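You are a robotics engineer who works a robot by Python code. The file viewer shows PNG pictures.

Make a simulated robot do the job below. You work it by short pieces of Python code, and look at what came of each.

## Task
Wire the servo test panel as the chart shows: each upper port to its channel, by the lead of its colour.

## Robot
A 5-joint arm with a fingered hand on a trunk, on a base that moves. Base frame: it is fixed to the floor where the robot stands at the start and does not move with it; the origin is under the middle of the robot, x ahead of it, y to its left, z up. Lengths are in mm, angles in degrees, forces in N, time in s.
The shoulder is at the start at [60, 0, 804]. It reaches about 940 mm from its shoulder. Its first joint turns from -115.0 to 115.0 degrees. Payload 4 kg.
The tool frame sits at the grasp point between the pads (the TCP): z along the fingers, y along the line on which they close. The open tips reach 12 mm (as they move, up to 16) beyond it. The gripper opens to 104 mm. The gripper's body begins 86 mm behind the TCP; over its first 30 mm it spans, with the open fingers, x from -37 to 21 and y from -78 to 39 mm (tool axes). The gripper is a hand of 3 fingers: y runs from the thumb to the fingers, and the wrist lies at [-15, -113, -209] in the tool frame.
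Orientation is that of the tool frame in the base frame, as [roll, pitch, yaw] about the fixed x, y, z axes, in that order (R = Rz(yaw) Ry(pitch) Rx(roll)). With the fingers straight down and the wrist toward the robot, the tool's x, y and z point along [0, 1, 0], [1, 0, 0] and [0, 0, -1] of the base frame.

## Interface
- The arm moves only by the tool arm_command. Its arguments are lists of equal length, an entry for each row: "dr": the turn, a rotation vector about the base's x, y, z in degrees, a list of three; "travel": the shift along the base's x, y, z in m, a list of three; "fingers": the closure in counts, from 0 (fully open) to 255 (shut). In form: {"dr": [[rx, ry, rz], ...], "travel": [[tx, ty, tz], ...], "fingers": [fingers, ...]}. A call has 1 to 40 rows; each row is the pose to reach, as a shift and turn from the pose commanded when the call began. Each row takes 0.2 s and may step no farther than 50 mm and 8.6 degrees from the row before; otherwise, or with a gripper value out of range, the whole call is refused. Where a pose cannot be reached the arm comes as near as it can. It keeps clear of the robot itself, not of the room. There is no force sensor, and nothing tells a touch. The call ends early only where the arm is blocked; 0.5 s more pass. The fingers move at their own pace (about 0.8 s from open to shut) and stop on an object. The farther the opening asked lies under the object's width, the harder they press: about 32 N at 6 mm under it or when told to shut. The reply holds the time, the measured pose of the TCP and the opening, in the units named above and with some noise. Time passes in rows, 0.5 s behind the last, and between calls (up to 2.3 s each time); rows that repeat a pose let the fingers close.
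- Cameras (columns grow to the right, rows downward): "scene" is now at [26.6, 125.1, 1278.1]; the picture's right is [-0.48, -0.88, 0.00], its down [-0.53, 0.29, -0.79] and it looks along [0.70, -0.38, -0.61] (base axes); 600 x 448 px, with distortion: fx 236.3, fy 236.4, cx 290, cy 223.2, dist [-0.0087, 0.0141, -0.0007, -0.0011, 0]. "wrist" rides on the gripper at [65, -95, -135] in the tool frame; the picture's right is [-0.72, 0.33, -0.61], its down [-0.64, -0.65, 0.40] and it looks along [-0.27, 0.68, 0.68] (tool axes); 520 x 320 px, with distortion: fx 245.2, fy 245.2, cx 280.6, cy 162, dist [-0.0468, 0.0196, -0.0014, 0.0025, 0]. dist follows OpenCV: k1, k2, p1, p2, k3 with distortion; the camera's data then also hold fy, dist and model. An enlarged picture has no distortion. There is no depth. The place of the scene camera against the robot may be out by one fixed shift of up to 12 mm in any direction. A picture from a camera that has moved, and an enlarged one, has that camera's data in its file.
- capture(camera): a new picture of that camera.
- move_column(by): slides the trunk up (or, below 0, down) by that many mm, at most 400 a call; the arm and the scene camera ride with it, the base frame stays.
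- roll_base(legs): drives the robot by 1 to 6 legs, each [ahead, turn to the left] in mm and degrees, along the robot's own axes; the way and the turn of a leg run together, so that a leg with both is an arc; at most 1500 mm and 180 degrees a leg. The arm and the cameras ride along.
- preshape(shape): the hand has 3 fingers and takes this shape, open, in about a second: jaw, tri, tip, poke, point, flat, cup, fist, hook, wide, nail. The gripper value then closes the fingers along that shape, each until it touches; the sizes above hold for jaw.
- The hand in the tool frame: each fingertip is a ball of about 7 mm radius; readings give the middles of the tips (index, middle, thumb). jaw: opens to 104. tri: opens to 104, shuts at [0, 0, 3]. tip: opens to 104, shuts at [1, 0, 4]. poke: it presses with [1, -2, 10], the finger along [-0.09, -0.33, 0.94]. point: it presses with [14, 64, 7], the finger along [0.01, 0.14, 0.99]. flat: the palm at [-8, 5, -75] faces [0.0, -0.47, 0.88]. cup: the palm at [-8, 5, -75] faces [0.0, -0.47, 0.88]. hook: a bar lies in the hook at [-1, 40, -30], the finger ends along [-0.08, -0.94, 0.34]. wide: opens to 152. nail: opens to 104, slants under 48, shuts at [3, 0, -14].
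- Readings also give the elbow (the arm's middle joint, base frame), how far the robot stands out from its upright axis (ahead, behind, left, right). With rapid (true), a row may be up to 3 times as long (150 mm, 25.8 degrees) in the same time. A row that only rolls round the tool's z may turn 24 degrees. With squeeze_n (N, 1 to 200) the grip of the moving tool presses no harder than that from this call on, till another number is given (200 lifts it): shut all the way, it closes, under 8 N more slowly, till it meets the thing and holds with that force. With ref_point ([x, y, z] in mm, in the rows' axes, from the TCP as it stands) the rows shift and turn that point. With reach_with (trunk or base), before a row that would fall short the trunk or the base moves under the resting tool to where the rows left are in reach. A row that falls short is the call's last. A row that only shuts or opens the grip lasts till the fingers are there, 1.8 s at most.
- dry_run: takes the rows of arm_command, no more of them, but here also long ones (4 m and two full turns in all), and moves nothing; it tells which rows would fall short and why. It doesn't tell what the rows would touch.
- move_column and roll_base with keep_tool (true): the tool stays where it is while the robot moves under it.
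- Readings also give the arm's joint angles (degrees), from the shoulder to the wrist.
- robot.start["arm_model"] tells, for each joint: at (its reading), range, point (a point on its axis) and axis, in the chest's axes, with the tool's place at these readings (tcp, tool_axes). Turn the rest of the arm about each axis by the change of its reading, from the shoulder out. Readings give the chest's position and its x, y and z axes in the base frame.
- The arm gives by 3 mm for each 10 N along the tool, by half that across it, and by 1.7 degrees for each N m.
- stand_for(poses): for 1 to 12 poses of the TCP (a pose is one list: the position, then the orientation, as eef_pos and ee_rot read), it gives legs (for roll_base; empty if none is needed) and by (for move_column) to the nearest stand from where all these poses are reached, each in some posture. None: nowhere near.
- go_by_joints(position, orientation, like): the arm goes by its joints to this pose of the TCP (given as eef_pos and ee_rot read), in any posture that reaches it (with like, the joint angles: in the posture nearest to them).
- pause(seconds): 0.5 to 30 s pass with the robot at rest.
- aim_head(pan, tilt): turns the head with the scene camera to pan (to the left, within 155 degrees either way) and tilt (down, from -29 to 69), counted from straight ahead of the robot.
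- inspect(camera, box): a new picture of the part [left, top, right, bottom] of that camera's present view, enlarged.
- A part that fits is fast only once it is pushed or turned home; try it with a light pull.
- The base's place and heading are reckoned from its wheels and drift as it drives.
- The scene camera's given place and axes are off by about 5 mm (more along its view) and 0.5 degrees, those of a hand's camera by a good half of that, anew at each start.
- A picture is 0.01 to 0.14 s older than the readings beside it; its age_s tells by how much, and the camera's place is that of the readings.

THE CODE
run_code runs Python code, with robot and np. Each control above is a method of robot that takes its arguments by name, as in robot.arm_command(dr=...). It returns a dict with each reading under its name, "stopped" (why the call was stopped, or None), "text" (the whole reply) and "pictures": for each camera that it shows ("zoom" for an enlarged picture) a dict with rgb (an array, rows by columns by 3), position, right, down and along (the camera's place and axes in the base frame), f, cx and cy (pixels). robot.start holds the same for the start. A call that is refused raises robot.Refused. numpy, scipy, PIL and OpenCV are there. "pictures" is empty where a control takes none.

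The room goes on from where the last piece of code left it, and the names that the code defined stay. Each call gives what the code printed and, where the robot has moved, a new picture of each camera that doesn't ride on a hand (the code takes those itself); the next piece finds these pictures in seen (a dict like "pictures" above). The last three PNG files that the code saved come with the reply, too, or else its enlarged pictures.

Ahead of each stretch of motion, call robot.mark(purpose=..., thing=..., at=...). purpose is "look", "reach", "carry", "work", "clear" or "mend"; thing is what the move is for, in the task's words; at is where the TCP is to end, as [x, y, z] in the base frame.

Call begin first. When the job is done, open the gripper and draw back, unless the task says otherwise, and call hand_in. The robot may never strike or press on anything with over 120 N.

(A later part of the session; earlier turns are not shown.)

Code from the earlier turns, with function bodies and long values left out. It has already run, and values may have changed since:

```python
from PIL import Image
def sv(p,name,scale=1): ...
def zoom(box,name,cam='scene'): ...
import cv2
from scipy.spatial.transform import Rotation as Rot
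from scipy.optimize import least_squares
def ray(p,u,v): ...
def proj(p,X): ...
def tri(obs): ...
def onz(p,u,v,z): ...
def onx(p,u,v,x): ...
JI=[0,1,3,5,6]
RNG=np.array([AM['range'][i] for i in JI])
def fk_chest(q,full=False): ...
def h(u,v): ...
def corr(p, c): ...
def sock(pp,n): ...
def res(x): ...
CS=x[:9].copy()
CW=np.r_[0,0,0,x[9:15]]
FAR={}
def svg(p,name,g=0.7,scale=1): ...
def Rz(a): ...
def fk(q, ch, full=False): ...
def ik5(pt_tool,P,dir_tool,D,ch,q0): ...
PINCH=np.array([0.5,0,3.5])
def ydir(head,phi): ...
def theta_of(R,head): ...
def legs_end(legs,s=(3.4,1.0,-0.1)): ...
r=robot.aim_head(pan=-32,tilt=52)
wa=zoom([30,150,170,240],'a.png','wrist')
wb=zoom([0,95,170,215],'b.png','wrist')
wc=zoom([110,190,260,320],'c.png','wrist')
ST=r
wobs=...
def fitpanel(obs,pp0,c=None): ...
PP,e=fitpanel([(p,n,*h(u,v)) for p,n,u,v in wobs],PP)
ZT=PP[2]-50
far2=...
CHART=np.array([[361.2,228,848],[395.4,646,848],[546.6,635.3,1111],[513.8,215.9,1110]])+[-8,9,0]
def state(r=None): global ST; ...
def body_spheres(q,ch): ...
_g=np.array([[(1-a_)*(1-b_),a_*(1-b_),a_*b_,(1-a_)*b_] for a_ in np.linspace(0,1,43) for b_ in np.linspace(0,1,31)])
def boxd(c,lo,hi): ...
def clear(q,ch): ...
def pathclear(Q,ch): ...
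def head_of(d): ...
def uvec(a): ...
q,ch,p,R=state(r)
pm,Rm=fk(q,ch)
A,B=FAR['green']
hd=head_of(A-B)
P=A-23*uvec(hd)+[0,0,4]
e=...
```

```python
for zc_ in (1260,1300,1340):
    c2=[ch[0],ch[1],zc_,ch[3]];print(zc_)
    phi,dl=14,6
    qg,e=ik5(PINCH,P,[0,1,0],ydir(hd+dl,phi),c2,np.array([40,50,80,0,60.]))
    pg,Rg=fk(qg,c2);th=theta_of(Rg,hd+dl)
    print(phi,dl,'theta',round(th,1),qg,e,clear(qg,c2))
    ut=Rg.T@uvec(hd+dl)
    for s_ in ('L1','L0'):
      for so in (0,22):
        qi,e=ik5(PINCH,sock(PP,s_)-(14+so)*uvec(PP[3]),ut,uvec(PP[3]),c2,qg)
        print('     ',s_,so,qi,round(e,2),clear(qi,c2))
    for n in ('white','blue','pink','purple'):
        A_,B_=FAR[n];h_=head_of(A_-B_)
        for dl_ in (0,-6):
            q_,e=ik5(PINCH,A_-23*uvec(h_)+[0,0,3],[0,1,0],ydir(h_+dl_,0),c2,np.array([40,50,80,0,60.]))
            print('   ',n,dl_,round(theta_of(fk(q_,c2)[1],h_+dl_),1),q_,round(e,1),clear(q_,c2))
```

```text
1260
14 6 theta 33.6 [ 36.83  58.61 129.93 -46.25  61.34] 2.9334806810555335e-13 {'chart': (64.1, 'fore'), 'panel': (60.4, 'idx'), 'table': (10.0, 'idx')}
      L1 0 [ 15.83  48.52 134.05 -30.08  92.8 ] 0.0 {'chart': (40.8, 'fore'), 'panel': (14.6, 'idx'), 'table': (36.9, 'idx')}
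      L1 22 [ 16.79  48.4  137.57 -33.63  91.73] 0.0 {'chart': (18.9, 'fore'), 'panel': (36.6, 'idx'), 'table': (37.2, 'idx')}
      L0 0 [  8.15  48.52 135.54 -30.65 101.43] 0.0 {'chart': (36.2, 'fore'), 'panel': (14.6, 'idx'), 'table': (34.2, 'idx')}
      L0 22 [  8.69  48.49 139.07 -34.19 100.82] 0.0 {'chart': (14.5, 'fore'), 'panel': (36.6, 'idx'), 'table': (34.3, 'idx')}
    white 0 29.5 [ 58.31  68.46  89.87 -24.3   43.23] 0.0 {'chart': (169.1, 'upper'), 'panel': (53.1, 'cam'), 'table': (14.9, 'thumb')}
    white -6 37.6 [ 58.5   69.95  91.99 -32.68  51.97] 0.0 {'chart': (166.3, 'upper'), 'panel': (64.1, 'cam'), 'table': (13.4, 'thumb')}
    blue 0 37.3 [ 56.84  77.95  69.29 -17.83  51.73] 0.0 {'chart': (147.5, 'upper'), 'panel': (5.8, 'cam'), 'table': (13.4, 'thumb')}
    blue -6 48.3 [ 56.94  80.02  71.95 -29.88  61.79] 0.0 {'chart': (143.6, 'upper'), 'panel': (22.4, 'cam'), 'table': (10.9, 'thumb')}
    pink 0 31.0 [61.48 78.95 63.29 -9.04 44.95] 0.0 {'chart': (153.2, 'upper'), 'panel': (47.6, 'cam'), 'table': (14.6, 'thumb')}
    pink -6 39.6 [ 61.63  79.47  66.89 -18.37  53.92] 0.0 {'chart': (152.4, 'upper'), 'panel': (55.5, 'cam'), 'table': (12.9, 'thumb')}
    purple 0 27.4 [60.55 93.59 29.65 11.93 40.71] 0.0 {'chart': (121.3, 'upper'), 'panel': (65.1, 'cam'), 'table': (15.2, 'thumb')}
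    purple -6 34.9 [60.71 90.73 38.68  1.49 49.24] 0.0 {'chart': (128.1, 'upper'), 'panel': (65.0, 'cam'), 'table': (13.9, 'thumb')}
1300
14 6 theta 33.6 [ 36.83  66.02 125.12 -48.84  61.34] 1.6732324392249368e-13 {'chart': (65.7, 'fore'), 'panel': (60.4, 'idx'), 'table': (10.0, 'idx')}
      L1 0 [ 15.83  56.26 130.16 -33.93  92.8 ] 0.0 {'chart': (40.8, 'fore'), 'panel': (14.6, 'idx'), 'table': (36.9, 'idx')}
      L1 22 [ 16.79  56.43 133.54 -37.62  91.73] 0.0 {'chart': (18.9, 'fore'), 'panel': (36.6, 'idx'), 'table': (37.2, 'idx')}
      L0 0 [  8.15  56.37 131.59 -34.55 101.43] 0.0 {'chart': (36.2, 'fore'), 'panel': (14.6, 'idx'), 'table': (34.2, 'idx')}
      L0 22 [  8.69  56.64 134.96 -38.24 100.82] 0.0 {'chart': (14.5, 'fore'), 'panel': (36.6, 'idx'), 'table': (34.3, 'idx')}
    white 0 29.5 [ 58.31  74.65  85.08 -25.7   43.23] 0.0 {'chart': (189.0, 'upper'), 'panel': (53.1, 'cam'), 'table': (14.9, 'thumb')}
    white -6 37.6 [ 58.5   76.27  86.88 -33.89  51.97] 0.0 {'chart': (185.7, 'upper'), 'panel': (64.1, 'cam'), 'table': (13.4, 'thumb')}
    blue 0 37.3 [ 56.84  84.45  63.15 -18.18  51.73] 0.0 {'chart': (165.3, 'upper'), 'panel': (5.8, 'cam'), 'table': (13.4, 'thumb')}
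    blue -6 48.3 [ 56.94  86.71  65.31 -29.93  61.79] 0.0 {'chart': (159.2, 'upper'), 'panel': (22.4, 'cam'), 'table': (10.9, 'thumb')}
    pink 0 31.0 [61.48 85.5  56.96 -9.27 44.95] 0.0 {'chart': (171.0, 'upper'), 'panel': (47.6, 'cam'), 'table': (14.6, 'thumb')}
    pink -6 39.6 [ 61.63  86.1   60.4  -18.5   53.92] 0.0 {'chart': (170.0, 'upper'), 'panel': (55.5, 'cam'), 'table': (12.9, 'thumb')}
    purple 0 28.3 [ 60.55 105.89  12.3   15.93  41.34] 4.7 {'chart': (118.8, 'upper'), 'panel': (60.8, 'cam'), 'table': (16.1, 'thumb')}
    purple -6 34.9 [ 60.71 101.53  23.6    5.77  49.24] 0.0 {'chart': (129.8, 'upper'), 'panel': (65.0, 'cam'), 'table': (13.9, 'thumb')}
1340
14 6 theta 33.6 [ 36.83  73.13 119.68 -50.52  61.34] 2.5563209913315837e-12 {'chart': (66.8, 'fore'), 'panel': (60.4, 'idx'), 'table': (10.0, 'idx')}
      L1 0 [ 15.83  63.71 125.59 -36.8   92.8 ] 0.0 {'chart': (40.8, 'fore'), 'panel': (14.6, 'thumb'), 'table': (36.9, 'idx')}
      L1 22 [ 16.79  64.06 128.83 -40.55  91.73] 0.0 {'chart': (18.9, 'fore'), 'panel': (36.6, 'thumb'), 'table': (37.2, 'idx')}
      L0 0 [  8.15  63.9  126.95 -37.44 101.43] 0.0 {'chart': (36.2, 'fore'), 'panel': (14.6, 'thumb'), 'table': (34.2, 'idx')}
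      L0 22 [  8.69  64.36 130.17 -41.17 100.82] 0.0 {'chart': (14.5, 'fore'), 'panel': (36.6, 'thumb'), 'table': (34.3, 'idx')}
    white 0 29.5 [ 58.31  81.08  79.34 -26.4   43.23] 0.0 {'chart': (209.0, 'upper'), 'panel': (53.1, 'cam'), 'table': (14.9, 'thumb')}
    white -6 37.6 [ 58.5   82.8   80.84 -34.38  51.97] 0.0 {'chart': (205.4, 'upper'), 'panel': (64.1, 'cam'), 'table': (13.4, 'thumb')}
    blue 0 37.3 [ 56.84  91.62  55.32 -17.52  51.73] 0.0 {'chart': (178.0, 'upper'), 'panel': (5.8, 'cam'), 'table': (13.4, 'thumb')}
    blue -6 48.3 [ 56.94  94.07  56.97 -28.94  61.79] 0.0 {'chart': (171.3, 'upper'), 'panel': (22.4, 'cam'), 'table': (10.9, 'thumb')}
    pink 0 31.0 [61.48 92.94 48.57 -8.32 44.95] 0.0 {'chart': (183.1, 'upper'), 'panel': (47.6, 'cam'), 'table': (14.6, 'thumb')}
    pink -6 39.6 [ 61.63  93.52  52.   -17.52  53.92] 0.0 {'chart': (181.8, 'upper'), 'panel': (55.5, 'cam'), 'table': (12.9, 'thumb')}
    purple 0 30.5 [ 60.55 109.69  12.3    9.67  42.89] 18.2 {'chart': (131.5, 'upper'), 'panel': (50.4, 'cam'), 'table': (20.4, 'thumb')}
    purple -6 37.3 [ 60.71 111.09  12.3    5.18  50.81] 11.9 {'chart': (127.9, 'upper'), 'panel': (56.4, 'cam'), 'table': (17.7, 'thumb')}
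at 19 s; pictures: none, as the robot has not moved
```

```python
from scipy.interpolate import CubicSpline, PchipInterpolator
def dense(Qs,n=200):
    Qs=np.array(Qs,float)
    if len(Qs)==2: return Qs[0]+np.linspace(0,1,n)[:,None]*(Qs[1]-Qs[0])
    d=np.r_[0,np.cumsum(np.linalg.norm(np.diff(Qs,axis=0),axis=1)+1e-6)]
    return PchipInterpolator(d,Qs)(np.linspace(0,d[-1],n))
def timed(Qd,ch,vmax=42,wmax=7.5,nmin=2):
    F=[fk(q,ch) for q in Qd]
    ds=[max(np.linalg.norm(b[0]-a[0])/vmax,np.degrees(Rot.from_matrix(b[1]@a[1].T).magnitude())/wmax,np.abs(qb-qa).max()/10) for a,b,qa,qb in zip(F,F[1:],Qd,Qd[1:])]
    s=np.r_[0,np.cumsum(ds)+1e-9*np.arange(1,len(ds)+1)];L=s[-1]
    n=max(nmin,int(np.ceil(L+2)) if L>2 else int(np.ceil(L*2)))
    # trapezoid speed
    v=np.minimum(np.minimum((np.arange(n)+.8)/2.6,(n-np.arange(n)-.4)/2.8),1.0)
    while L/v.sum()*v.max()>1.1:
        n+=1;v=np.minimum(np.minimum((np.arange(n)+.8)/2.6,(n-np.arange(n)-.4)/2.8),1.0)
    si=np.cumsum(v)/v.sum()*L
    return np.stack([np.interp(si,s,Qd[:,j]) for j in range(5)],1)
QC=None;FING=0   # joints of the commanded pose (model), finger command
def rows_of(Q,ch,qref):
    p0,R0_=fk(qref,ch);dr=[];tr=[]
    for q in Q:
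        p,R=fk(q,ch);tr.append(((p-p0)/1000).tolist());dr.append(Rot.from_matrix(R@R0_.T).as_rotvec(degrees=True).tolist())
    return dr,tr
def brief(r):
    print('t',r['t'],'stopped',r['stopped'],'pos',r['eef_pos'],'rot',r['ee_rot'],'open',r['opening'],'tips',r['fingertips'],'q',np.array(r['joint angles'])[JI],'chest',r['chest position'])
LOG=[]
def send(Q,fing=None,dry=False,**kw):
    global QC,FING
    q,ch,p,R=state();qref=q if QC is None else QC
    dr,tr=rows_of(Q,CH,qref);n=len(Q)
    if fing is None: f=[FING]*n
    elif np.isscalar(fing): f=np.linspace(FING,fing,n+1)[1:].round().astype(int).tolist()
    else: f=[int(x) for x in fing]
    if dry: return robot.dry_run(dr=dr,travel=tr,fingers=f)
    r=robot.arm_command(dr=dr,travel=tr,fingers=f,**kw);state(r);FING=f[-1];LOG.append((np.array(Q),r['text']))
    QC=np.array(Q[-1]) if r['stopped'] is None else None
    brief(r)
    pm,Rm=fk(Q[-1],CH);q,ch,p,R=state()
    print('   off target',p-pm,Rot.from_matrix(R@Rm.T).as_rotvec(degrees=True))
    extra=[l for l in r['text'].split('\n') if l.split(':')[0] not in ('t','eef_pos','ee_rot','opening','shape','fingertips','joint angles','elbow','trunk travel left (down, up)','robot x, y, heading','stands out','chest position','chest axes','head pan, tilt')]
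    if extra: print('   ',extra)
    return r
robot.mark(purpose='reach',thing='green lead, far plug',at=[660,75,925])
r=robot.move_column(by=56);q,CH,p,R=state(r);brief(r)
phi,dl=14,6
qg,e=ik5(PINCH,P,[0,1,0],ydir(hd+dl,phi),CH,np.array([40,50,80,0,60.]))
qpre,e=ik5(PINCH,P+[-3,2,55],[0,1,0],ydir(hd+dl,phi),CH,qg);print(qg,qpre,e)
qmid=np.array([50,25,105,10,35.])
Qd=dense([q,qmid,qpre]);Q=timed(Qd,CH);print(len(Q),pathclear(Q,CH))
for x in Q[::3]: print(x,fk(x,CH)[0])
print(send(Q,170,dry=True)['text'])
```

```text
t 20.5 stopped None pos [421.4, 46.2, 1658.8] rot [-180.0, -0.3, 22.5] open 98.3 tips [[0.4, 58.4, 1.6], [-8.5, -2.3, -47.3], [0.6, -59.9, 2.0]] q [ 68.1 -17.8  63.8  97.    0.5] chest [240.2, 291.8, 1258.4]
[ 36.77  58.34 130.17 -46.28  61.43] [ 36.79  47.56 136.25 -41.56  61.41] 2.766189232359942e-13
27 {'chart': (60.5, 'fore'), 'panel': (6.0, 'idx'), 'table': (64.9, 'idx')}
[ 67.82 -17.01  64.41  95.48   1.01] [ 427.61   35.84 1652.57]
[ 65.31 -10.05  70.    82.01   5.66] [ 483.86  -45.42 1602.9 ]
[62.3  -2.26 76.77 66.66 11.31] [ 549.51 -116.39 1526.6 ]
[59.06  5.55 84.12 50.9  17.47] [ 613.54 -161.62 1431.66]
[55.57 13.42 92.12 34.66 24.18] [ 669.97 -177.32 1323.4 ]
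[ 51.8   21.38 100.83  17.82  31.49] [ 712.15 -161.82 1208.85]
[ 47.68  29.45 110.4    0.24  39.55] [ 733.04 -115.67 1096.83]
[ 43.14  37.49 121.1  -17.87  48.59] [725.53 -42.16 998.7 ]
[ 38.21  45.4  132.85 -36.38  58.52] [687.5   47.03 928.29]
every row is in reach
fingertips at the last pose, as now bent (base frame): [[680.0, 18.0, 901.0], [639.0, 63.0, 951.0], [665.0, 131.0, 930.0]]
at 21 s; pictures: scene
```

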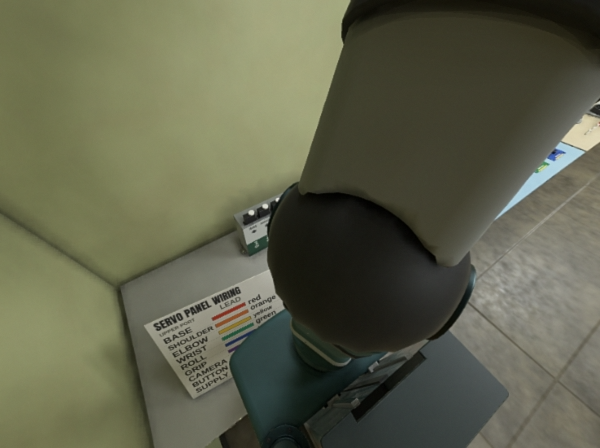

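```python
def ik_pr(P,pitch,roll,ch,q0,pt=PINCH):
    x=np.array(q0[:3],float)
    def f(x):
        p,R=fk([x[0],x[1],x[2],pitch-x[1]-x[2],roll],ch);return p+R@pt-P
    for it in range(30):
        e=f(x)
        if np.linalg.norm(e)<1e-3: break
        J=np.stack([(f(x+d*1e-3)-e)/1e-3 for d in np.eye(3)],1)
        st=-np.linalg.solve(J.T@J+1e-4*np.eye(3),J.T@e);x=x+st*min(1,15/np.abs(st).max())
    return np.array([x[0],x[1],x[2],pitch-x[1]-x[2],roll]),np.linalg.norm(f(x))
def key(q,ch=None):
    p,R=fk(q,ch or CH);return np.r_[p+R@PINCH,q[1]+q[2]+q[3],q[4]]
def cart(keys,q0,n=80,ch=None):
    ch=ch or CH;K=np.array(keys,float)
    d=np.r_[0,np.cumsum(np.linalg.norm(np.diff(K,axis=0)*[1,1,1,3,3],axis=1)+1e-6)]
    t=np.linspace(0,d[-1],n)
    Kd=PchipInterpolator(d,K)(t) if len(K)>2 else K[0]+(t/d[-1])[:,None]*(K[1]-K[0])
    Q=[];q=np.array(q0,float)
    for k in Kd:
        q,e=ik_pr(k[:3],k[3],k[4],ch,q);assert e<0.05,('ik',k,e);Q.append(q)
    Q=np.array(Q)
    m=np.minimum(Q-RNG[:,0],RNG[:,1]-Q).min(0)
    if m.min()<0.05: print('JOINT LIMIT',m)
    return Q
k0,k1=key(q),key(qpre);print(k0,k1)
km=np.r_[620,-10,1150,k0[3]*.3+k1[3]*.7,45]
Qd=cart([k0,km,k1],q);Q=timed(Qd,CH);print(len(Q),pathclear(Q,CH),Qd.min(0),Qd.max(0))
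print(send(Q,170,dry=True)['text'])
```

```text
[ 421.96   46.18 1653.54  143.      0.5 ] [674.42  73.3  912.72 142.25  61.41]
JOINT LIMIT [ 43.9   -6.89   6.99  18.   110.59]
22 {'chart': (60.5, 'fore'), 'panel': (63.4, 'idx'), 'table': (64.9, 'idx')} [ 36.79 -24.89  63.8  -41.56   0.5 ] [ 68.1   47.56 140.01  97.    61.41]
would fall short: row 2, 3, 4, 5, 6, 7, 8, 9, 10, 11, 12, 13, 14, 15, 16, 17, 18, 19, 20, 21, 22 (row 2: joint 2 at its end (1 is at the shoulder); short by 28.0 mm and 2.0 degrees; another posture of the arm reaches the last pose; with reach_with the robot looks for a place from which the rows are in reach)
fingertips at the last pose, as now bent (base frame): [[680.0, 18.0, 901.0], [639.0, 63.0, 951.0], [665.0, 131.0, 930.0]]
at 21 s; pictures: scene
```

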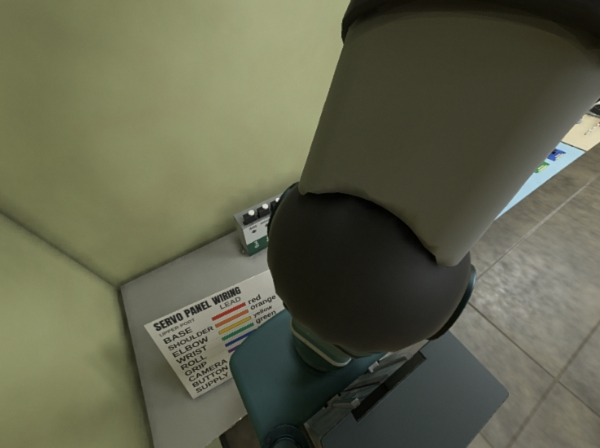

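```python
Qd=dense([q,np.array([53,10,117,18,32.]),qpre]);Q=timed(Qd,CH);pcl=pathclear(Q,CH);print(len(Q),pcl)
for x in Q[::3]: print(x,fk(x,CH)[0])
d=send(Q,170,dry=True)['text'];print(d)
if pcl['panel'][0]>35 and pcl['chart'][0]>40 and d.startswith('every'):
    robot.mark(purpose='reach',thing='green lead, far plug',at=fk(qpre,CH)[0].round().tolist())
    r=send(Q,170)
    W=robot.capture(camera='wrist')['pictures']['wrist'];sv(W,'w.png',2)
    S=robot.capture(camera='scene')['pictures']['scene'];sv(S,'s.png',2)
```

```text
24 {'chart': (60.5, 'fore'), 'panel': (53.5, 'idx'), 'table': (64.9, 'idx')}
[ 67.85 -17.45  65.29  95.28   1.1 ] [ 426.99   37.15 1649.85]
[ 65.5  -13.88  77.6   80.47   6.42] [ 475.57  -30.08 1576.89]
[62.59 -8.8  90.12 64.05 12.69] [ 528.75  -81.62 1478.62]
[ 59.27  -2.51 101.59  47.05  19.54] [ 578.5  -106.87 1368.91]
[ 55.33   5.3  112.12  28.45  27.42] [ 623.49 -105.9  1254.31]
[ 50.45  15.35 121.49   7.22  36.89] [ 662.78  -79.07 1140.86]
[ 44.96  27.85 129.21 -13.74  46.99] [ 681.49  -24.01 1032.56]
[ 38.71  42.86 135.05 -35.26  58.05] [677.03  50.02 938.11]
every row is in reach
fingertips at the last pose, as now bent (base frame): [[680.0, 18.0, 901.0], [639.0, 63.0, 951.0], [665.0, 131.0, 930.0]]
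t 25.7 stopped None pos [672.4, 72.9, 915.7] rot [-163.4, -32.7, -1.1] open 35.4 tips [[1.3, 23.4, 3.9], [-9.3, -3.8, -46.6], [0.0, -23.9, 3.2]] q [ 36.8  47.6 136.4 -41.9  61.4] chest [240.2, 291.8, 1258.4]
   off target [0.23 0.56 0.42] [-0.06 -0.18  0.02]
    ["joints allow a turn about the tool's z of: [0.0, 0.0]"]
at 26 s; pictures: scene, w.png, s.png
```

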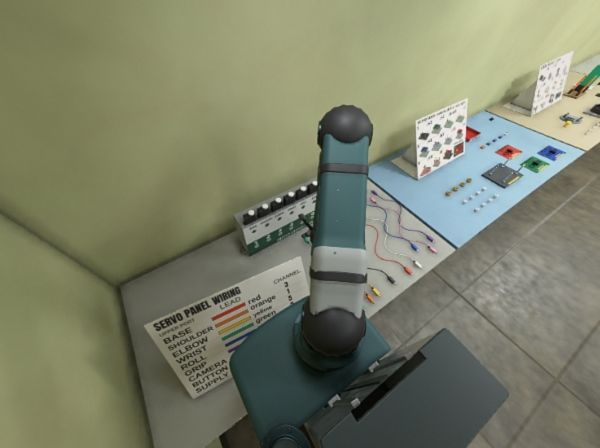

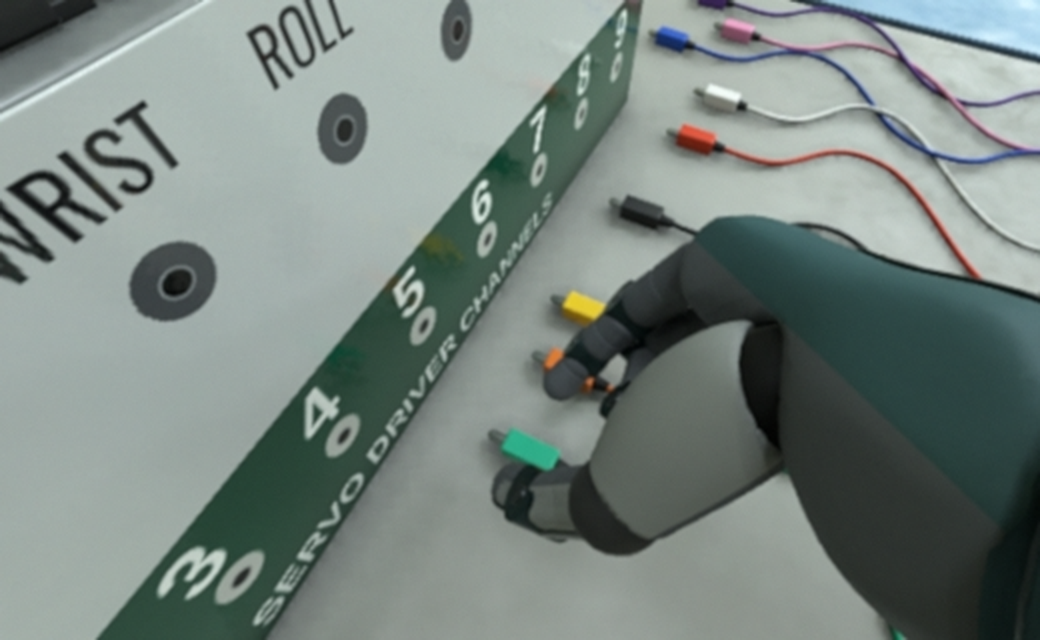

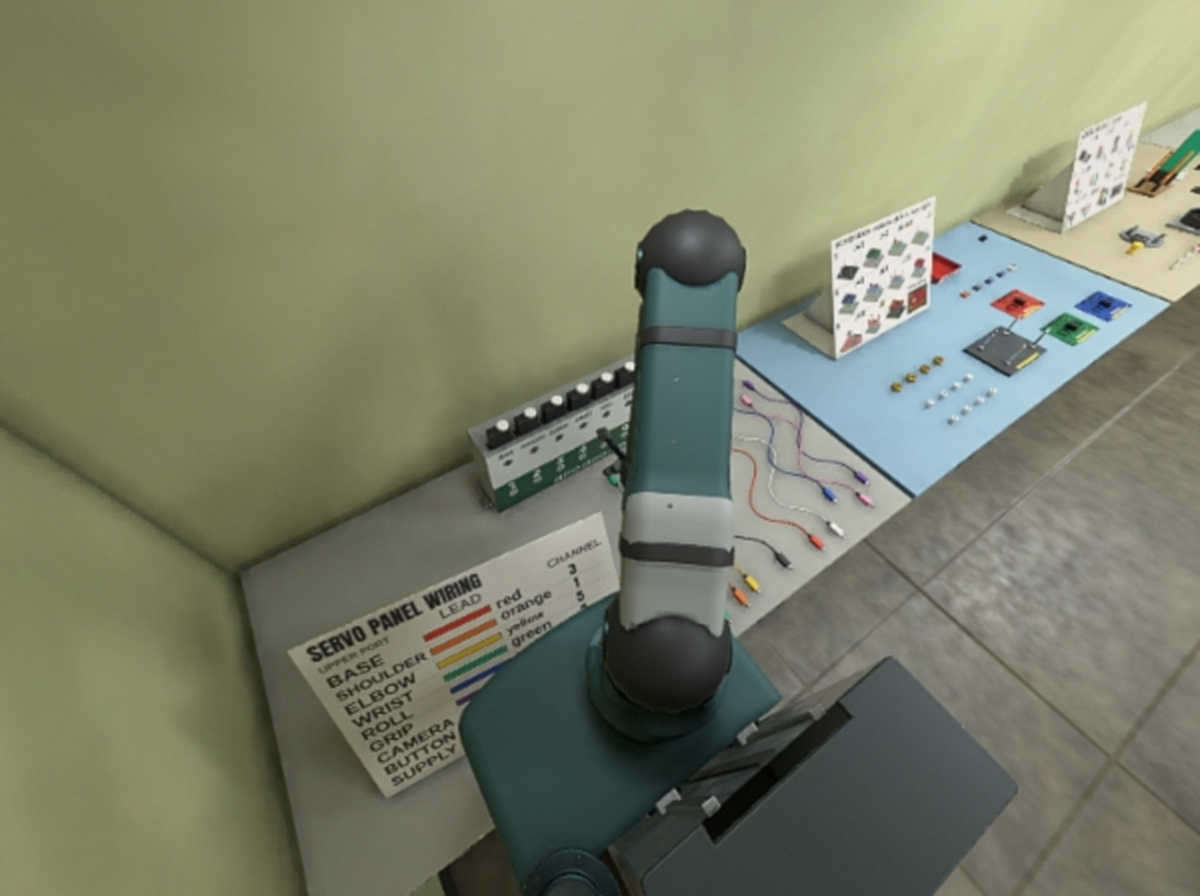

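```python
WA=W
g1=zoom([225,165,345,275],'a.png','wrist');svg(g1,'a.png',0.75,2)
g2=zoom([40,0,340,310],'b.png','wrist');sv(g2,'b.png',2)
g3=zoom([235,200,300,245],'c.png','wrist');svg(g3,'c.png',0.8,2)
for p_ in (g1,g2,g3): print({k:(v if k!='rgb' else v.shape) for k,v in p_.items()})
q,ch,p,R=state()
print(R.T@(WA['position']-p),R.T@WA['right'],R.T@WA['down'],R.T@WA['along'])
tips=[p+R@np.array(t) for t in ST['fingertips']]
print('tips px',proj(corr(g1,CW),tips)*2+.5)
```

```text
{'position': array([ 642.4,  125.7, 1082.4]), 'right': array([-0.88, -0.47,  0.03]), 'down': array([-0.42,  0.75, -0.51]), 'along': array([ 0.22, -0.47, -0.86]), 'f': 704.7, 'cx': 247.7, 'cy': -8.7, 'age_s': 0.083, 'rgb': (321, 520, 3)}
{'position': array([ 642.4,  125.7, 1082.4]), 'right': array([-0.88, -0.47,  0.03]), 'down': array([-0.42,  0.75, -0.51]), 'along': array([ 0.22, -0.47, -0.86]), 'f': 246.0, 'cx': 294.2, 'cy': 166.8, 'age_s': 0.083, 'rgb': (321, 520, 3)}
{'position': array([ 642.4,  125.7, 1082.4]), 'right': array([-0.88, -0.47,  0.03]), 'down': array([-0.42,  0.75, -0.51]), 'along': array([ 0.22, -0.47, -0.86]), 'f': 1720.6, 'cx': 353.3, 'cy': -267.1, 'age_s': 0.083, 'rgb': (321, 520, 3)}
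[  63.96  -94.9  -135.57] [-0.72  0.33 -0.61] [-0.64 -0.65  0.4 ] [-0.27  0.68  0.68]
tips px [[477.99 129.45]
 [767.3  221.88]
 [350.88 436.45]]
at 26 s; pictures: a.png, b.png, c.png
```

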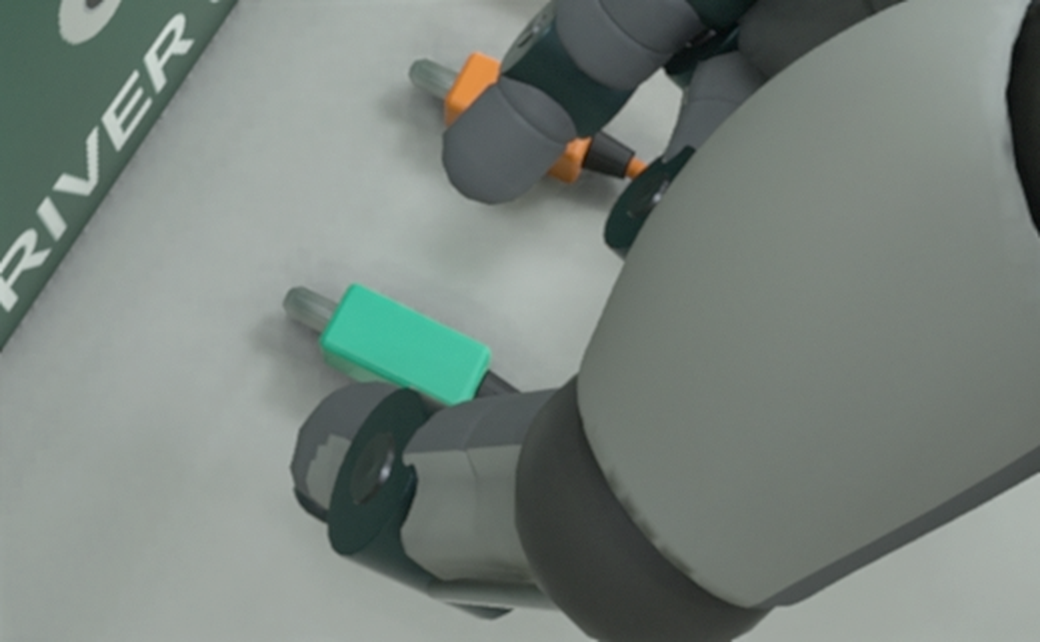

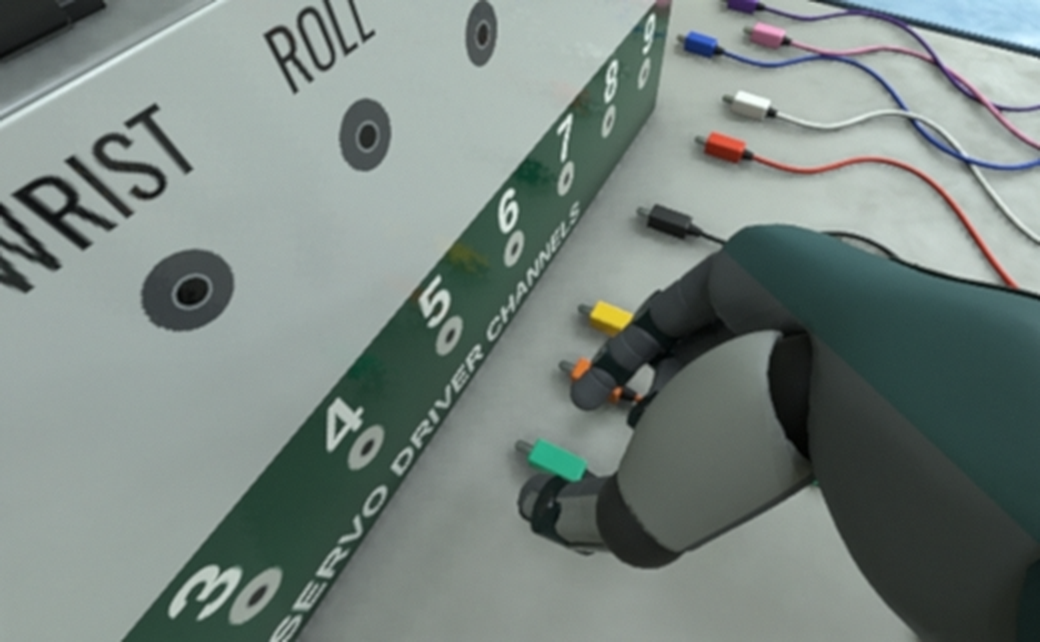

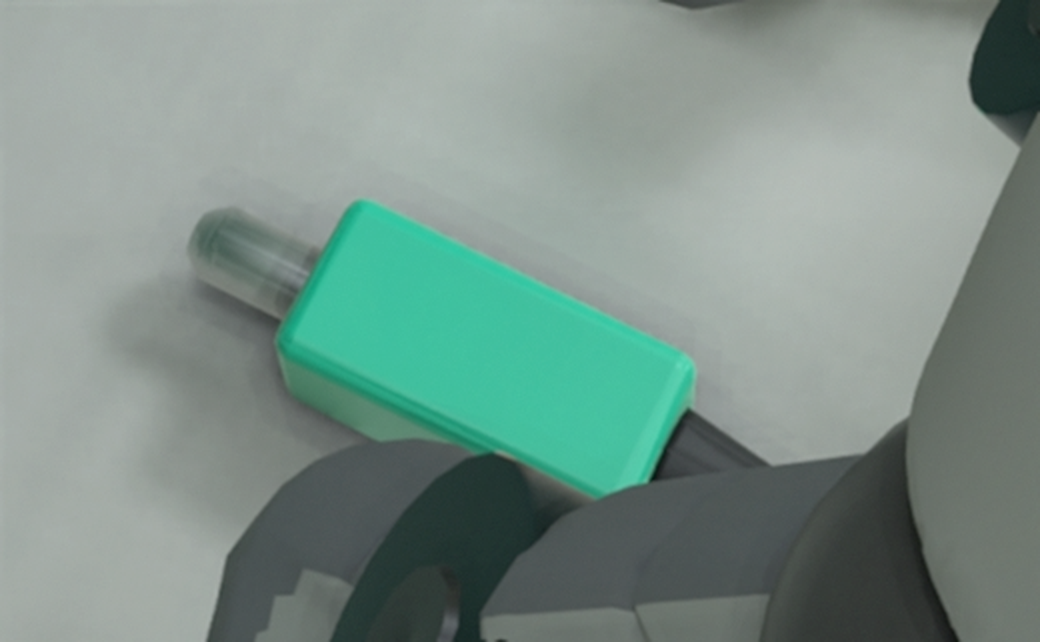

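```python
from scipy import ndimage as ndi
def zoomq(box,cam='wrist'):
    return robot.inspect(camera=cam,box=[int(round(b)) for b in box])['pictures']['zoom']
def zoom_at(Wp,X,half,cam='wrist',c=None):
    c=(CW if cam=='wrist' else CS) if c is None else c
    pc=corr(Wp,c);u,v=proj(pc,X)[0];dep=(np.array(X)-pc['position'])@pc['along']
    H_,W_=Wp['rgb'].shape[:2]
    hv=max(half*Wp['f']/dep,H_/12.);hu=hv*W_/H_
    if not(dep>20 and 3<u<W_-3 and 3<v<H_-3): return None
    return zoomq([max(0,u-hu),max(0,v-hv),min(W_,u+hu),min(H_,v+hv)],cam)
def rectify(p,c,O,e1,e2,half=14,res=0.1):
    t=np.arange(-half,half+1e-6,res);A_,B_=np.meshgrid(t,t)
    X=O+A_.reshape(-1,1)*e1+B_.reshape(-1,1)*e2
    uv=proj(corr(p,c),X).astype(np.float32)
    return cv2.remap(p['rgb'],uv[:,0].reshape(A_.shape),uv[:,1].reshape(A_.shape),cv2.INTER_CUBIC),t
def paxes():
    u=uvec(PP[3]);return u,np.array([u[1],-u[0],0]),np.array([0,0,-1.])
ims=[];ZS={}
for n in ['U3','U4','U5','L2','L3','L4','L5','L6','L7','L8']:
    z=zoom_at(WA,sock(PP,n),14);ZS[n]=z
    u,e1,e2=paxes()
    ims.append(rectify(z,CW,sock(PP,n),e1,e2)[0])
Image.fromarray(np.vstack([np.hstack(ims[:5]),np.hstack(ims[5:])])).save('a.png')
sv(ZS['U3'],'b.png',2);sv(ZS['L2'],'c.png',2)
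```

```text
at 26 s; pictures: a.png, b.png, c.png
```

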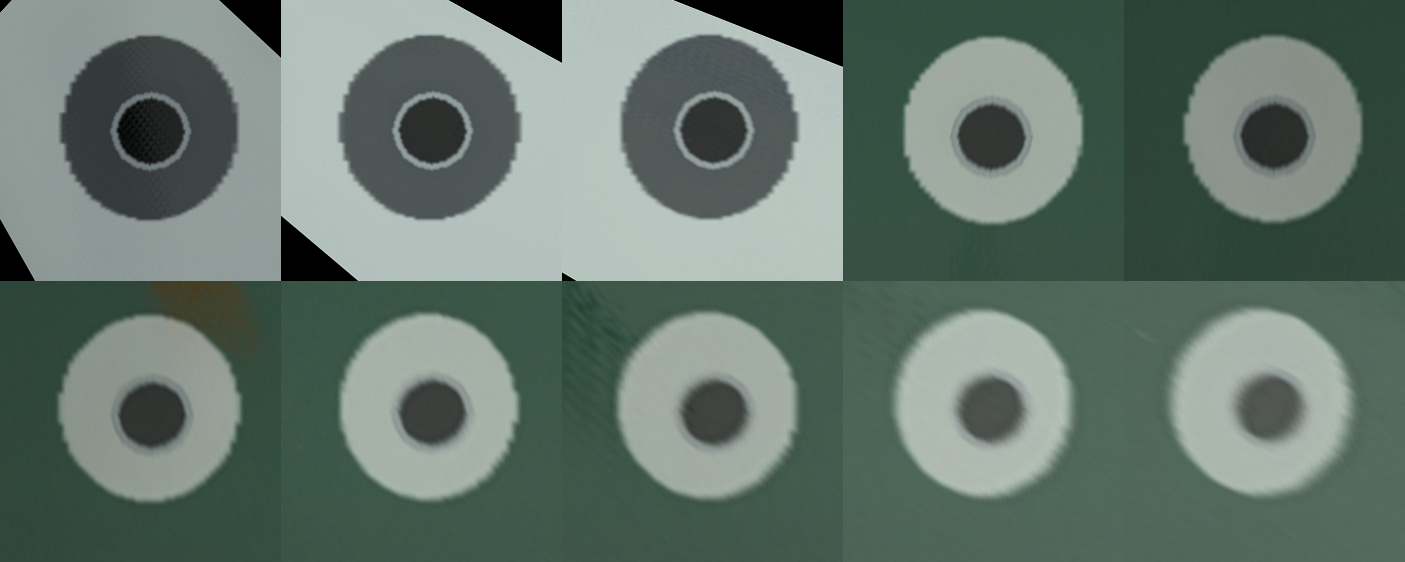

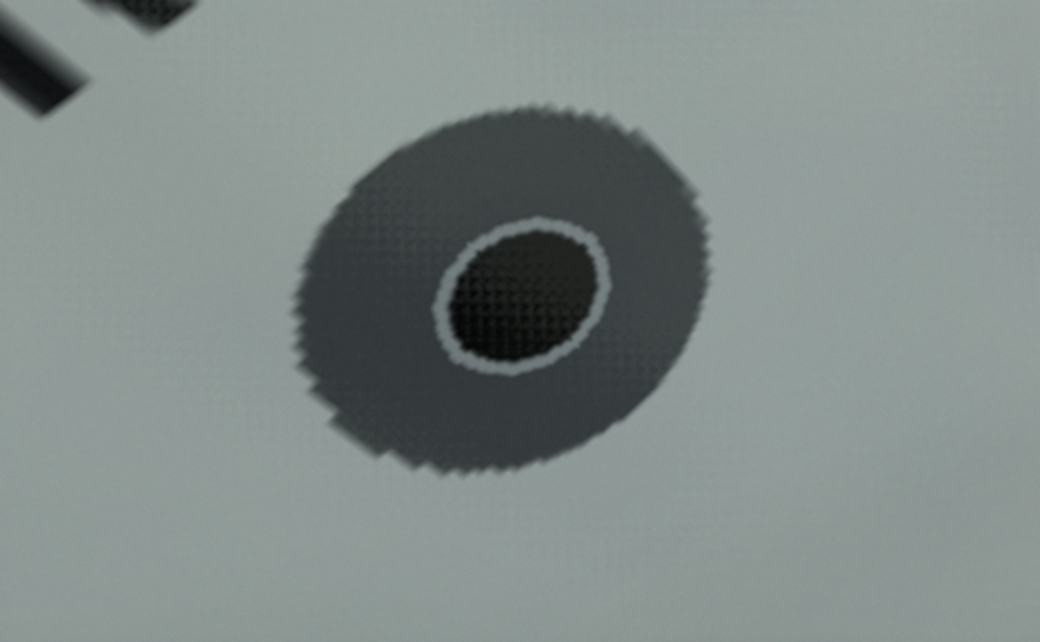

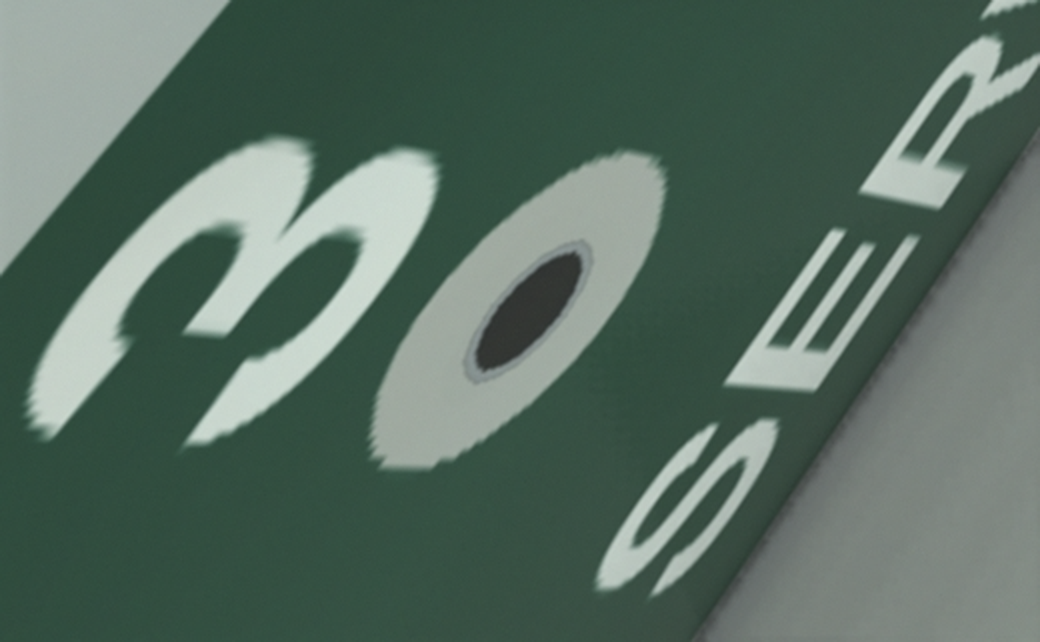

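```python
def ring_center(p,c,n,show=None,rad=9.1,srch=4.0):
    u,e1,e2=paxes();O=sock(PP,n)
    im,t=rectify(p,c,O,e1,e2,half=15,res=0.1)
    valid=ndi.binary_erosion(im.sum(2)>0,iterations=4)
    g=ndi.gaussian_filter(im.astype(float).mean(2),1.5)
    gy,gx=np.gradient(g);gx*=valid;gy*=valid
    sg=1 if n[0]=='U' else -1
    ang=np.linspace(0,2*np.pi,72,endpoint=False);ca,sa=np.cos(ang),np.sin(ang)
    cs=np.arange(-srch,srch+.01,0.3);CX,CY=np.meshgrid(cs,cs)
    X=(CX[...,None]+rad*ca+15)/0.1;Y=(CY[...,None]+rad*sa+15)/0.1
    gg=ndi.gaussian_filter(g,2);gy2,gx2=np.gradient(gg);gx2*=valid;gy2*=valid
    sc=np.clip(sg*(ndi.map_coordinates(gx2,[Y,X],order=1)*ca+ndi.map_coordinates(gy2,[Y,X],order=1)*sa),0,4).mean(-1)
    i=np.unravel_index(sc.argmax(),sc.shape);c0=np.array([CX[i],CY[i]])
    rr=np.arange(rad-1,rad+1,0.05);pts=[]
    for a_,b_ in zip(ca,sa):
        X=(c0[0]+rr*a_+15)/0.1;Y=(c0[1]+rr*b_+15)/0.1
        d=sg*(ndi.map_coordinates(gx,[Y,X],order=1)*a_+ndi.map_coordinates(gy,[Y,X],order=1)*b_)
        k=d.argmax()
        if d[k]>2.0 and 2<k<len(rr)-3:
            w=np.clip(d-0.5*d[k],0,None);r_=(w*rr).sum()/w.sum();pts.append(c0+r_*np.array([a_,b_]))
    if len(pts)<36: return None
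    pts=np.array(pts)
    s=least_squares(lambda x:np.linalg.norm(pts-x[:2],axis=1)-x[2],[*c0,rad],loss='cauchy',f_scale=0.15)
    good=(np.abs(s.fun)<0.3).sum()
    if good<36 or abs(s.x[2]-rad)>0.45: return None
    uv=proj(corr(p,c),O+s.x[0]*e1+s.x[1]*e2)[0]
    return uv,s.x,good
VIEWS=[]  # list of dict(obs=[(pic,name,u,v)], stand=k)
def view_from(pics):
    obs=[]
    for n,z in pics:
        rc=ring_center(z,CW,n)
        if rc is not None: obs.append((z,n,*rc[0]))
    return obs
v0=view_from([(n,p) for p,n,u,v in wobs]);v1=view_from(ZS.items())
print(len(v0),len(v1))
# index ball outline in g1 (2x px)
ball=np.array([h(*x) for x in [(447,130),(442,150),(446,172),(460,192),(480,202),(500,203),(522,197),(540,180)]])
s=least_squares(lambda x:np.linalg.norm(ball-x[:2],axis=1)-x[2],[248,75,27]);print(s.x,s.fun)
thumb=np.array([h(*x) for x in [(291,465),(295,438),(310,410),(335,390),(360,382),(385,383)]])
s2=least_squares(lambda x:np.linalg.norm(thumb-x[:2],axis=1)-x[2],[180,225,33]);print(s2.x,s2.fun)
CAMT=np.array([65.,-95,-135])
def tool_from_cam(p):
    # nominal tool pose from the given camera pose
    B=np.stack([p['right'],p['down'],p['along']],1);R=B@BT.T;return np.array(p['position'])-R@CAMT,R
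BT=np.stack([R.T@WA['right'],R.T@WA['down'],R.T@WA['along']],1);U_,_,V_=np.linalg.svd(BT);BT=U_@V_
pt_,Rt_=tool_from_cam(g1)
TIPOBS=[(g1,pt_+Rt_@np.array([1.0,23.4,3.6]),s.x[:2]),(g1,pt_+Rt_@np.array([0.2,-23.7,3.2]),s2.x[:2])]
VIEWS=[v0,v1]
def calib(VIEWS,usetips=True,verbose=True):
    def f(x):
        cw=np.r_[0,0,0,x[:6]];pp=x[6:12];out=[]
        for k,v in enumerate(VIEWS):
            d=x[12+6*k:18+6*k];c=cw+np.r_[d[:3],0,0,0,d[3:]]
            for p,n,u_,v_ in v:
                out+=list((proj(corr(p,c),sock(pp,n))[0]-(u_,v_))/(0.25+p['f']*0.0003))
            out+=list(d[:3]/0.5)+list(d[3:]/0.07)
        if usetips:
            for p,X,uv in TIPOBS: out+=list((proj(corr(p,cw),X)[0]-uv)/(p['f']*0.8/180))
        out+=list(x[:3]/3)+list(x[3:6]/0.35)+[(pp[4]-55)/.1,(pp[5]-100)/.2]
        return np.array(out)
    s=least_squares(f,np.r_[CW[3:],PP,np.zeros(6*len(VIEWS))],loss='soft_l1')
    sd=np.sqrt(np.diag(np.linalg.inv(s.jac.T@s.jac)))
    if verbose: print('cw',s.x[:6],sd[:6],'\npp',s.x[6:12],sd[6:12],'rms',np.sqrt(np.mean(s.fun**2)),'\n',s.x[12:].reshape(-1,6))
    return np.r_[0,0,0,s.x[:6]],s.x[6:12]
calib(VIEWS,False);CW,PP=calib(VIEWS)
```

```text
20 10
[247.24  75.42  26.47] [-0.21  0.03  0.11  0.35 -0.05 -0.52  0.06  0.22]
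[185.27 230.46  39.95] [ 0.12 -0.16 -0.04  0.06  0.15 -0.12]
cw [-0.37 -0.31 -0.27  0.07  0.11  0.08] [1.85 2.17 2.72 0.08 0.09 0.13] 
pp [741.97  55.41 899.04   2.18  55.   100.04] [2.24 2.47 2.16 0.15 0.07 0.14] rms 0.17655330556474225 
 [[ 0.03 -0.02 -0.04 -0.    0.01  0.01]
 [-0.03  0.02  0.04  0.   -0.01 -0.01]]
cw [-1.13 -2.82  1.49  0.06  0.14  0.1 ] [0.59 0.75 2.03 0.08 0.09 0.12] 
pp [744.08  53.1  898.81   2.15  54.99 100.03] [0.76 1.01 2.08 0.15 0.06 0.13] rms 0.22237787930775083 
 [[-0.04 -0.08 -0.02 -0.01  0.03  0.01]
 [ 0.04  0.08  0.02  0.01 -0.02 -0.01]]
at 26 s; pictures: none, as the robot has not moved
```

```python
u,e1,e2=paxes()
O=sock(PP,'L3')+[0,0,-45];z=zoom_at(WA,O,18);im,t=rectify(z,CW,O,e1,e2,half=15,res=0.1)
prof=im[:,120:180].astype(float).mean(1);gm=prof[:,1]-prof[:,0]
for k in range(150,260,5): print(round(-45-t[k],1),prof[k].round(),end=' | ')
print()
PL=dict(L=25.,W=12.,H=12.,rr=1.0,pl=10.,pr=2.8)
_sph=np.array([[np.cos(a_)*np.cos(b_),np.sin(a_)*np.cos(b_),np.sin(b_)] for a_ in np.linspace(0,2*np.pi,24,endpoint=False) for b_ in np.linspace(-np.pi/2,np.pi/2,13)])
def plug_pts(D):
    # plug frame: origin at the middle of the front face, x toward the pin
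    r_=D['rr'];C=np.array([[x,y,z] for x in(-D['L']+r_,-r_) for y in(-D['W']/2+r_,D['W']/2-r_) for z in(-D['H']/2+r_,D['H']/2-r_)])
    body=(C[:,None]+r_*_sph[None]).reshape(-1,3)
    pin=np.vstack([np.array([D['pl']-D['pr'],0,0])+D['pr']*_sph,np.array([0,0,0])+D['pr']*_sph*[0,1,1]])
    return body,pin
def hull_samples(pc,X,step):
    uv=proj(pc,X);idx=cv2.convexHull(uv.astype(np.float32),returnPoints=False)[:,0]
    Hh=uv[idx];cen=Hh.mean(0);seg=np.roll(Hh,-1,0)-Hh;ln=np.linalg.norm(seg,axis=1);cum=np.r_[0,np.cumsum(ln)]
    out=[]
    for s_ in np.arange(0,cum[-1],step):
        k=min(np.searchsorted(cum,s_,'right')-1,len(idx)-1);w=(s_-cum[k])/max(ln[k],1e-9)
        n=np.array([seg[k,1],-seg[k,0]])/max(ln[k],1e-9);pt=Hh[k]+w*seg[k]
        if n@(pt-cen)<0:n=-n
        out.append((idx[k],idx[(k+1)%len(idx)],w,pt,n))
    return out,Hh
def overlay(p,c,O,Rp,D,name,scale=2,pts=None,g=0.8,extra=None):
    im=cv2.resize((255*(p['rgb']/255.)**g).astype(np.uint8),None,fx=scale,fy=scale,interpolation=cv2.INTER_CUBIC)
    pc=corr(p,c);S_=lambda a:((np.array(a)+.5)*scale-.5)
    for X in plug_pts(D):
        _,Hh=hull_samples(pc,O+X@Rp.T,50);cv2.polylines(im,[(S_(Hh)*8).astype(np.int32)],True,(255,0,255),1,cv2.LINE_AA,3)
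    k=0.3*D['rr'];cor=np.array([[x,y,z] for x in(-D['L']+k,-k) for y in(-D['W']/2+k,D['W']/2-k) for z in(-D['H']/2+k,D['H']/2-k)])
    cl=Rp.T@(pc['position']-O)-[-D['L']/2,0,0];near=np.argmax((cor-[-D['L']/2,0,0])@cl)
    uv=S_(proj(pc,O+cor@Rp.T))
    for b_ in (1,2,4): cv2.line(im,tuple((uv[near]*8).astype(int)),tuple((uv[near^b_]*8).astype(int)),(255,255,0),1,cv2.LINE_AA,3)
    if pts is not None:
        for a_ in pts: cv2.circle(im,tuple(S_(a_).round().astype(int)),2,(0,0,255),-1)
    if extra is not None:
        for a_ in S_(proj(pc,extra)): cv2.drawMarker(im,tuple(a_.round().astype(int)),(255,0,0),cv2.MARKER_CROSS,12,1)
    if name: Image.fromarray(im).save(name)
    return im
# manual outline points in g3 (2x px)
bodyp=[(380,206),(450,238),(550,287),(660,342),(695,375),(694,398),(345,213),(325,248),(300,295),(279,335),(279,360),(287,390),(320,414),(360,434),(670,448),(655,472)]
pinp=[(250,213),(290,235),(225,208),(200,222),(188,248),(197,274),(230,294),(265,312)]
def sdist(pc,X,pts):
    Hh=cv2.convexHull(proj(pc,X).astype(np.float32)*50)
    return np.array([cv2.pointPolygonTest(Hh,(float(a_*50),float(b_*50)),True)/50 for a_,b_ in pts])
for zt_ in (847.5,849):
  def f(x):
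    D=dict(PL,L=x[3],W=x[4],H=x[5],pl=x[6],pr=x[7]);O=np.array([x[0],x[1],zt_+x[5]/2]);Rp=Rz(x[2]);b_,p_=plug_pts(D);pc=corr(g3,CW)
    return np.r_[sdist(pc,O+b_@Rp.T,[h(*a_) for a_ in bodyp[:-2]]),sdist(pc,O+p_@Rp.T,[h(*a_) for a_ in pinp])]
  s=least_squares(f,[693,70,2,25,12,12,10,2.8],diff_step=None,x_scale=1,jac=lambda x:np.stack([(f(x+d*.05)-f(x-d*.05))/.1 for d in np.eye(8)],1));print(s.x,s.fun)
x=s.x;overlay(g3,CW,np.array([x[0],x[1],zt_+x[5]/2]),Rz(x[2]),dict(PL,L=x[3],W=x[4],H=x[5],pl=x[6],pr=x[7]),'a.png');
```

```text
-45.0 [59. 78. 68.] | -45.5 [59. 78. 67.] | -46.0 [57. 76. 66.] | -46.5 [56. 75. 65.] | -47.0 [54. 73. 63.] | -47.5 [52. 69. 60.] | -48.0 [49. 65. 56.] | -48.5 [65. 76. 70.] | -49.0 [86. 93. 90.] | -49.5 [92. 98. 96.] | -50.0 [ 99. 106. 104.] | -50.5 [107. 114. 112.] | -51.0 [112. 119. 117.] | -51.5 [115. 122. 120.] | -52.0 [116. 124. 121.] | -52.5 [117. 125. 122.] | -53.0 [118. 125. 123.] | -53.5 [119. 126. 123.] | -54.0 [119. 127. 124.] | -54.5 [120. 127. 124.] | -55.0 [120. 128. 125.] | -55.5 [121. 129. 126.] | 
[695.8   68.9    1.95  25.73  11.83  12.09   9.77   2.66] [ 0.88 -0.21 -0.29  0.11  0.28 -0.29 -0.4  -0.53  0.1   0.75  0.02  0.08 -0.34 -0.2  -0.65  0.3  -0.37  0.48 -0.22 -0.09  0.36  0.19]
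[695.47  69.25   1.95  25.57  11.76  12.01   9.71   2.64] [ 0.88 -0.21 -0.29  0.11  0.28 -0.29 -0.4  -0.53  0.09  0.75  0.02  0.08 -0.34 -0.2  -0.65  0.3  -0.37  0.48 -0.22 -0.09  0.36  0.19]
at 26 s; pictures: a.png
```

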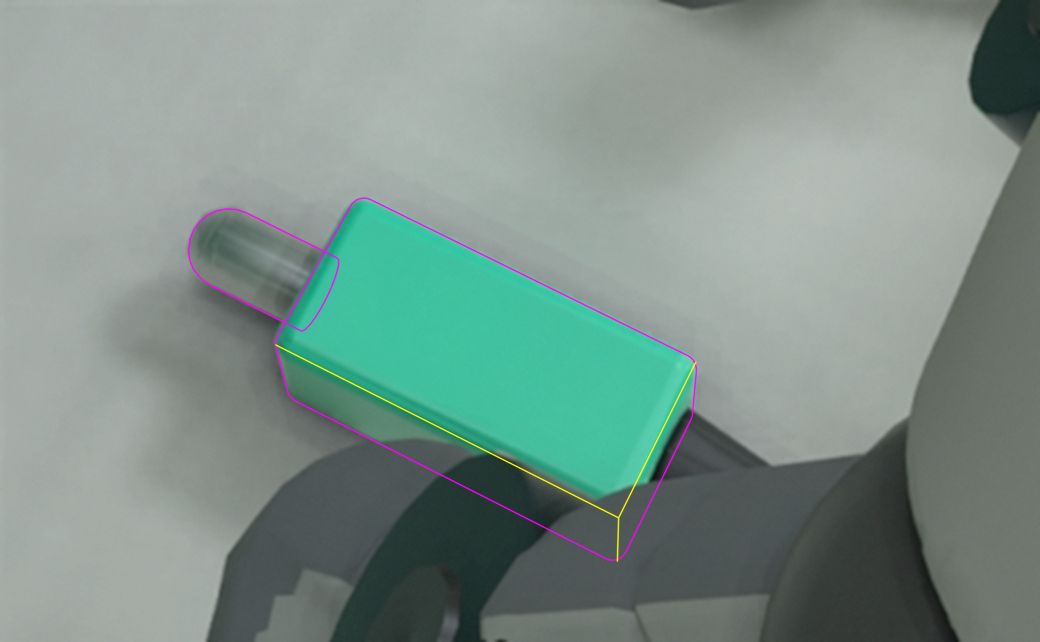

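```python
ZT=850.2
PL=dict(L=25.45,W=11.7,H=11.9,rr=1.0,pl=9.65,pr=2.62)
def f(x):
    O=np.array([x[0],x[1],ZT+6]);Rp=Rz(x[2]);b_,p_=plug_pts(PL);pc=corr(g3,CW)
    return np.r_[sdist(pc,O+b_@Rp.T,[h(*a_) for a_ in bodyp[:-2]]),sdist(pc,O+p_@Rp.T,[h(*a_) for a_ in pinp])]
s=least_squares(f,[695,69,2],jac=lambda x:np.stack([(f(x+d*.05)-f(x-d*.05))/.1 for d in np.eye(3)],1));print(s.x,np.abs(s.fun).max())
def bias():
    # tool pose implied by the camera's data, less the model's commanded pose
    Wp=robot.capture(camera='wrist')['pictures']['wrist'];pt,Rt=tool_from_cam(Wp);pm,Rm=fk(QC,CH)
    return pt-pm,Rot.from_matrix(Rt@Rm.T).as_rotvec(degrees=True)
print([bias() for i in range(3)])
def grasp_q(O,hd,phi,dl,back=15,dz=0,q0=None):
    P=np.array([O[0],O[1],ZT+7.2+13*abs(np.sin(np.radians(phi)))+dz])-back*uvec(hd)
    q,e=ik5(PINCH,P-BI,[0,1,0],ydir(hd+dl,phi),CH,QC if q0 is None else q0);assert e<0.1,e
    return q
BI=bias()[0]
Og=np.array([*s.x[:2],ZT+6]);hg=s.x[2]
qa=grasp_q(Og,hg,13.5,6.5,dz=1.3);qb=grasp_q(Og,hg,13.5,6.5);print(theta_of(fk(qb,CH)[1],hg+6.5),clear(qb,CH))
Q=timed(cart([key(QC),key(qa)],QC,20),CH,vmax=22)
robot.mark(purpose='reach',thing='green lead, far plug',at=fk(qb,CH)[0].round().tolist())
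r=send(Q,[185,196]+[196]*(len(Q)-2))
def shot(name='a.png',box=(205,165,325,250),g=0.75):
    z=zoomq(box);svg(z,name,g,2);return z
k1=shot()
```

```text
[695.22  69.53   1.96] 0.8242813588216376
[(array([-0.93,  0.32,  0.3 ]), array([-0.06, -0.18,  0.02])), (array([-0.93,  0.32,  0.3 ]), array([-0.06, -0.18,  0.02])), (array([-0.93,  0.32,  0.3 ]), array([-0.06, -0.18,  0.02]))]
33.67277588867238 {'chart': (66.2, 'fore'), 'panel': (58.8, 'idx'), 'table': (10.2, 'idx')}
t 27.2 stopped None pos [678.8, 67.6, 865.9] rot [-163.9, -32.4, -0.2] open 23.2 tips [[0.2, 18.8, 3.6], [-9.3, -3.8, -46.6], [-0.3, -20.5, 2.3]] q [ 36.8  57.4 130.  -45.4  60.7] chest [240.1, 291.9, 1258.5]
   off target [-0.11 -0.14  1.91] [0.01 0.22 0.18]
    ["joints allow a turn about the tool's z of: [0.0, 0.0]"]
at 27 s; pictures: scene, a.png
```

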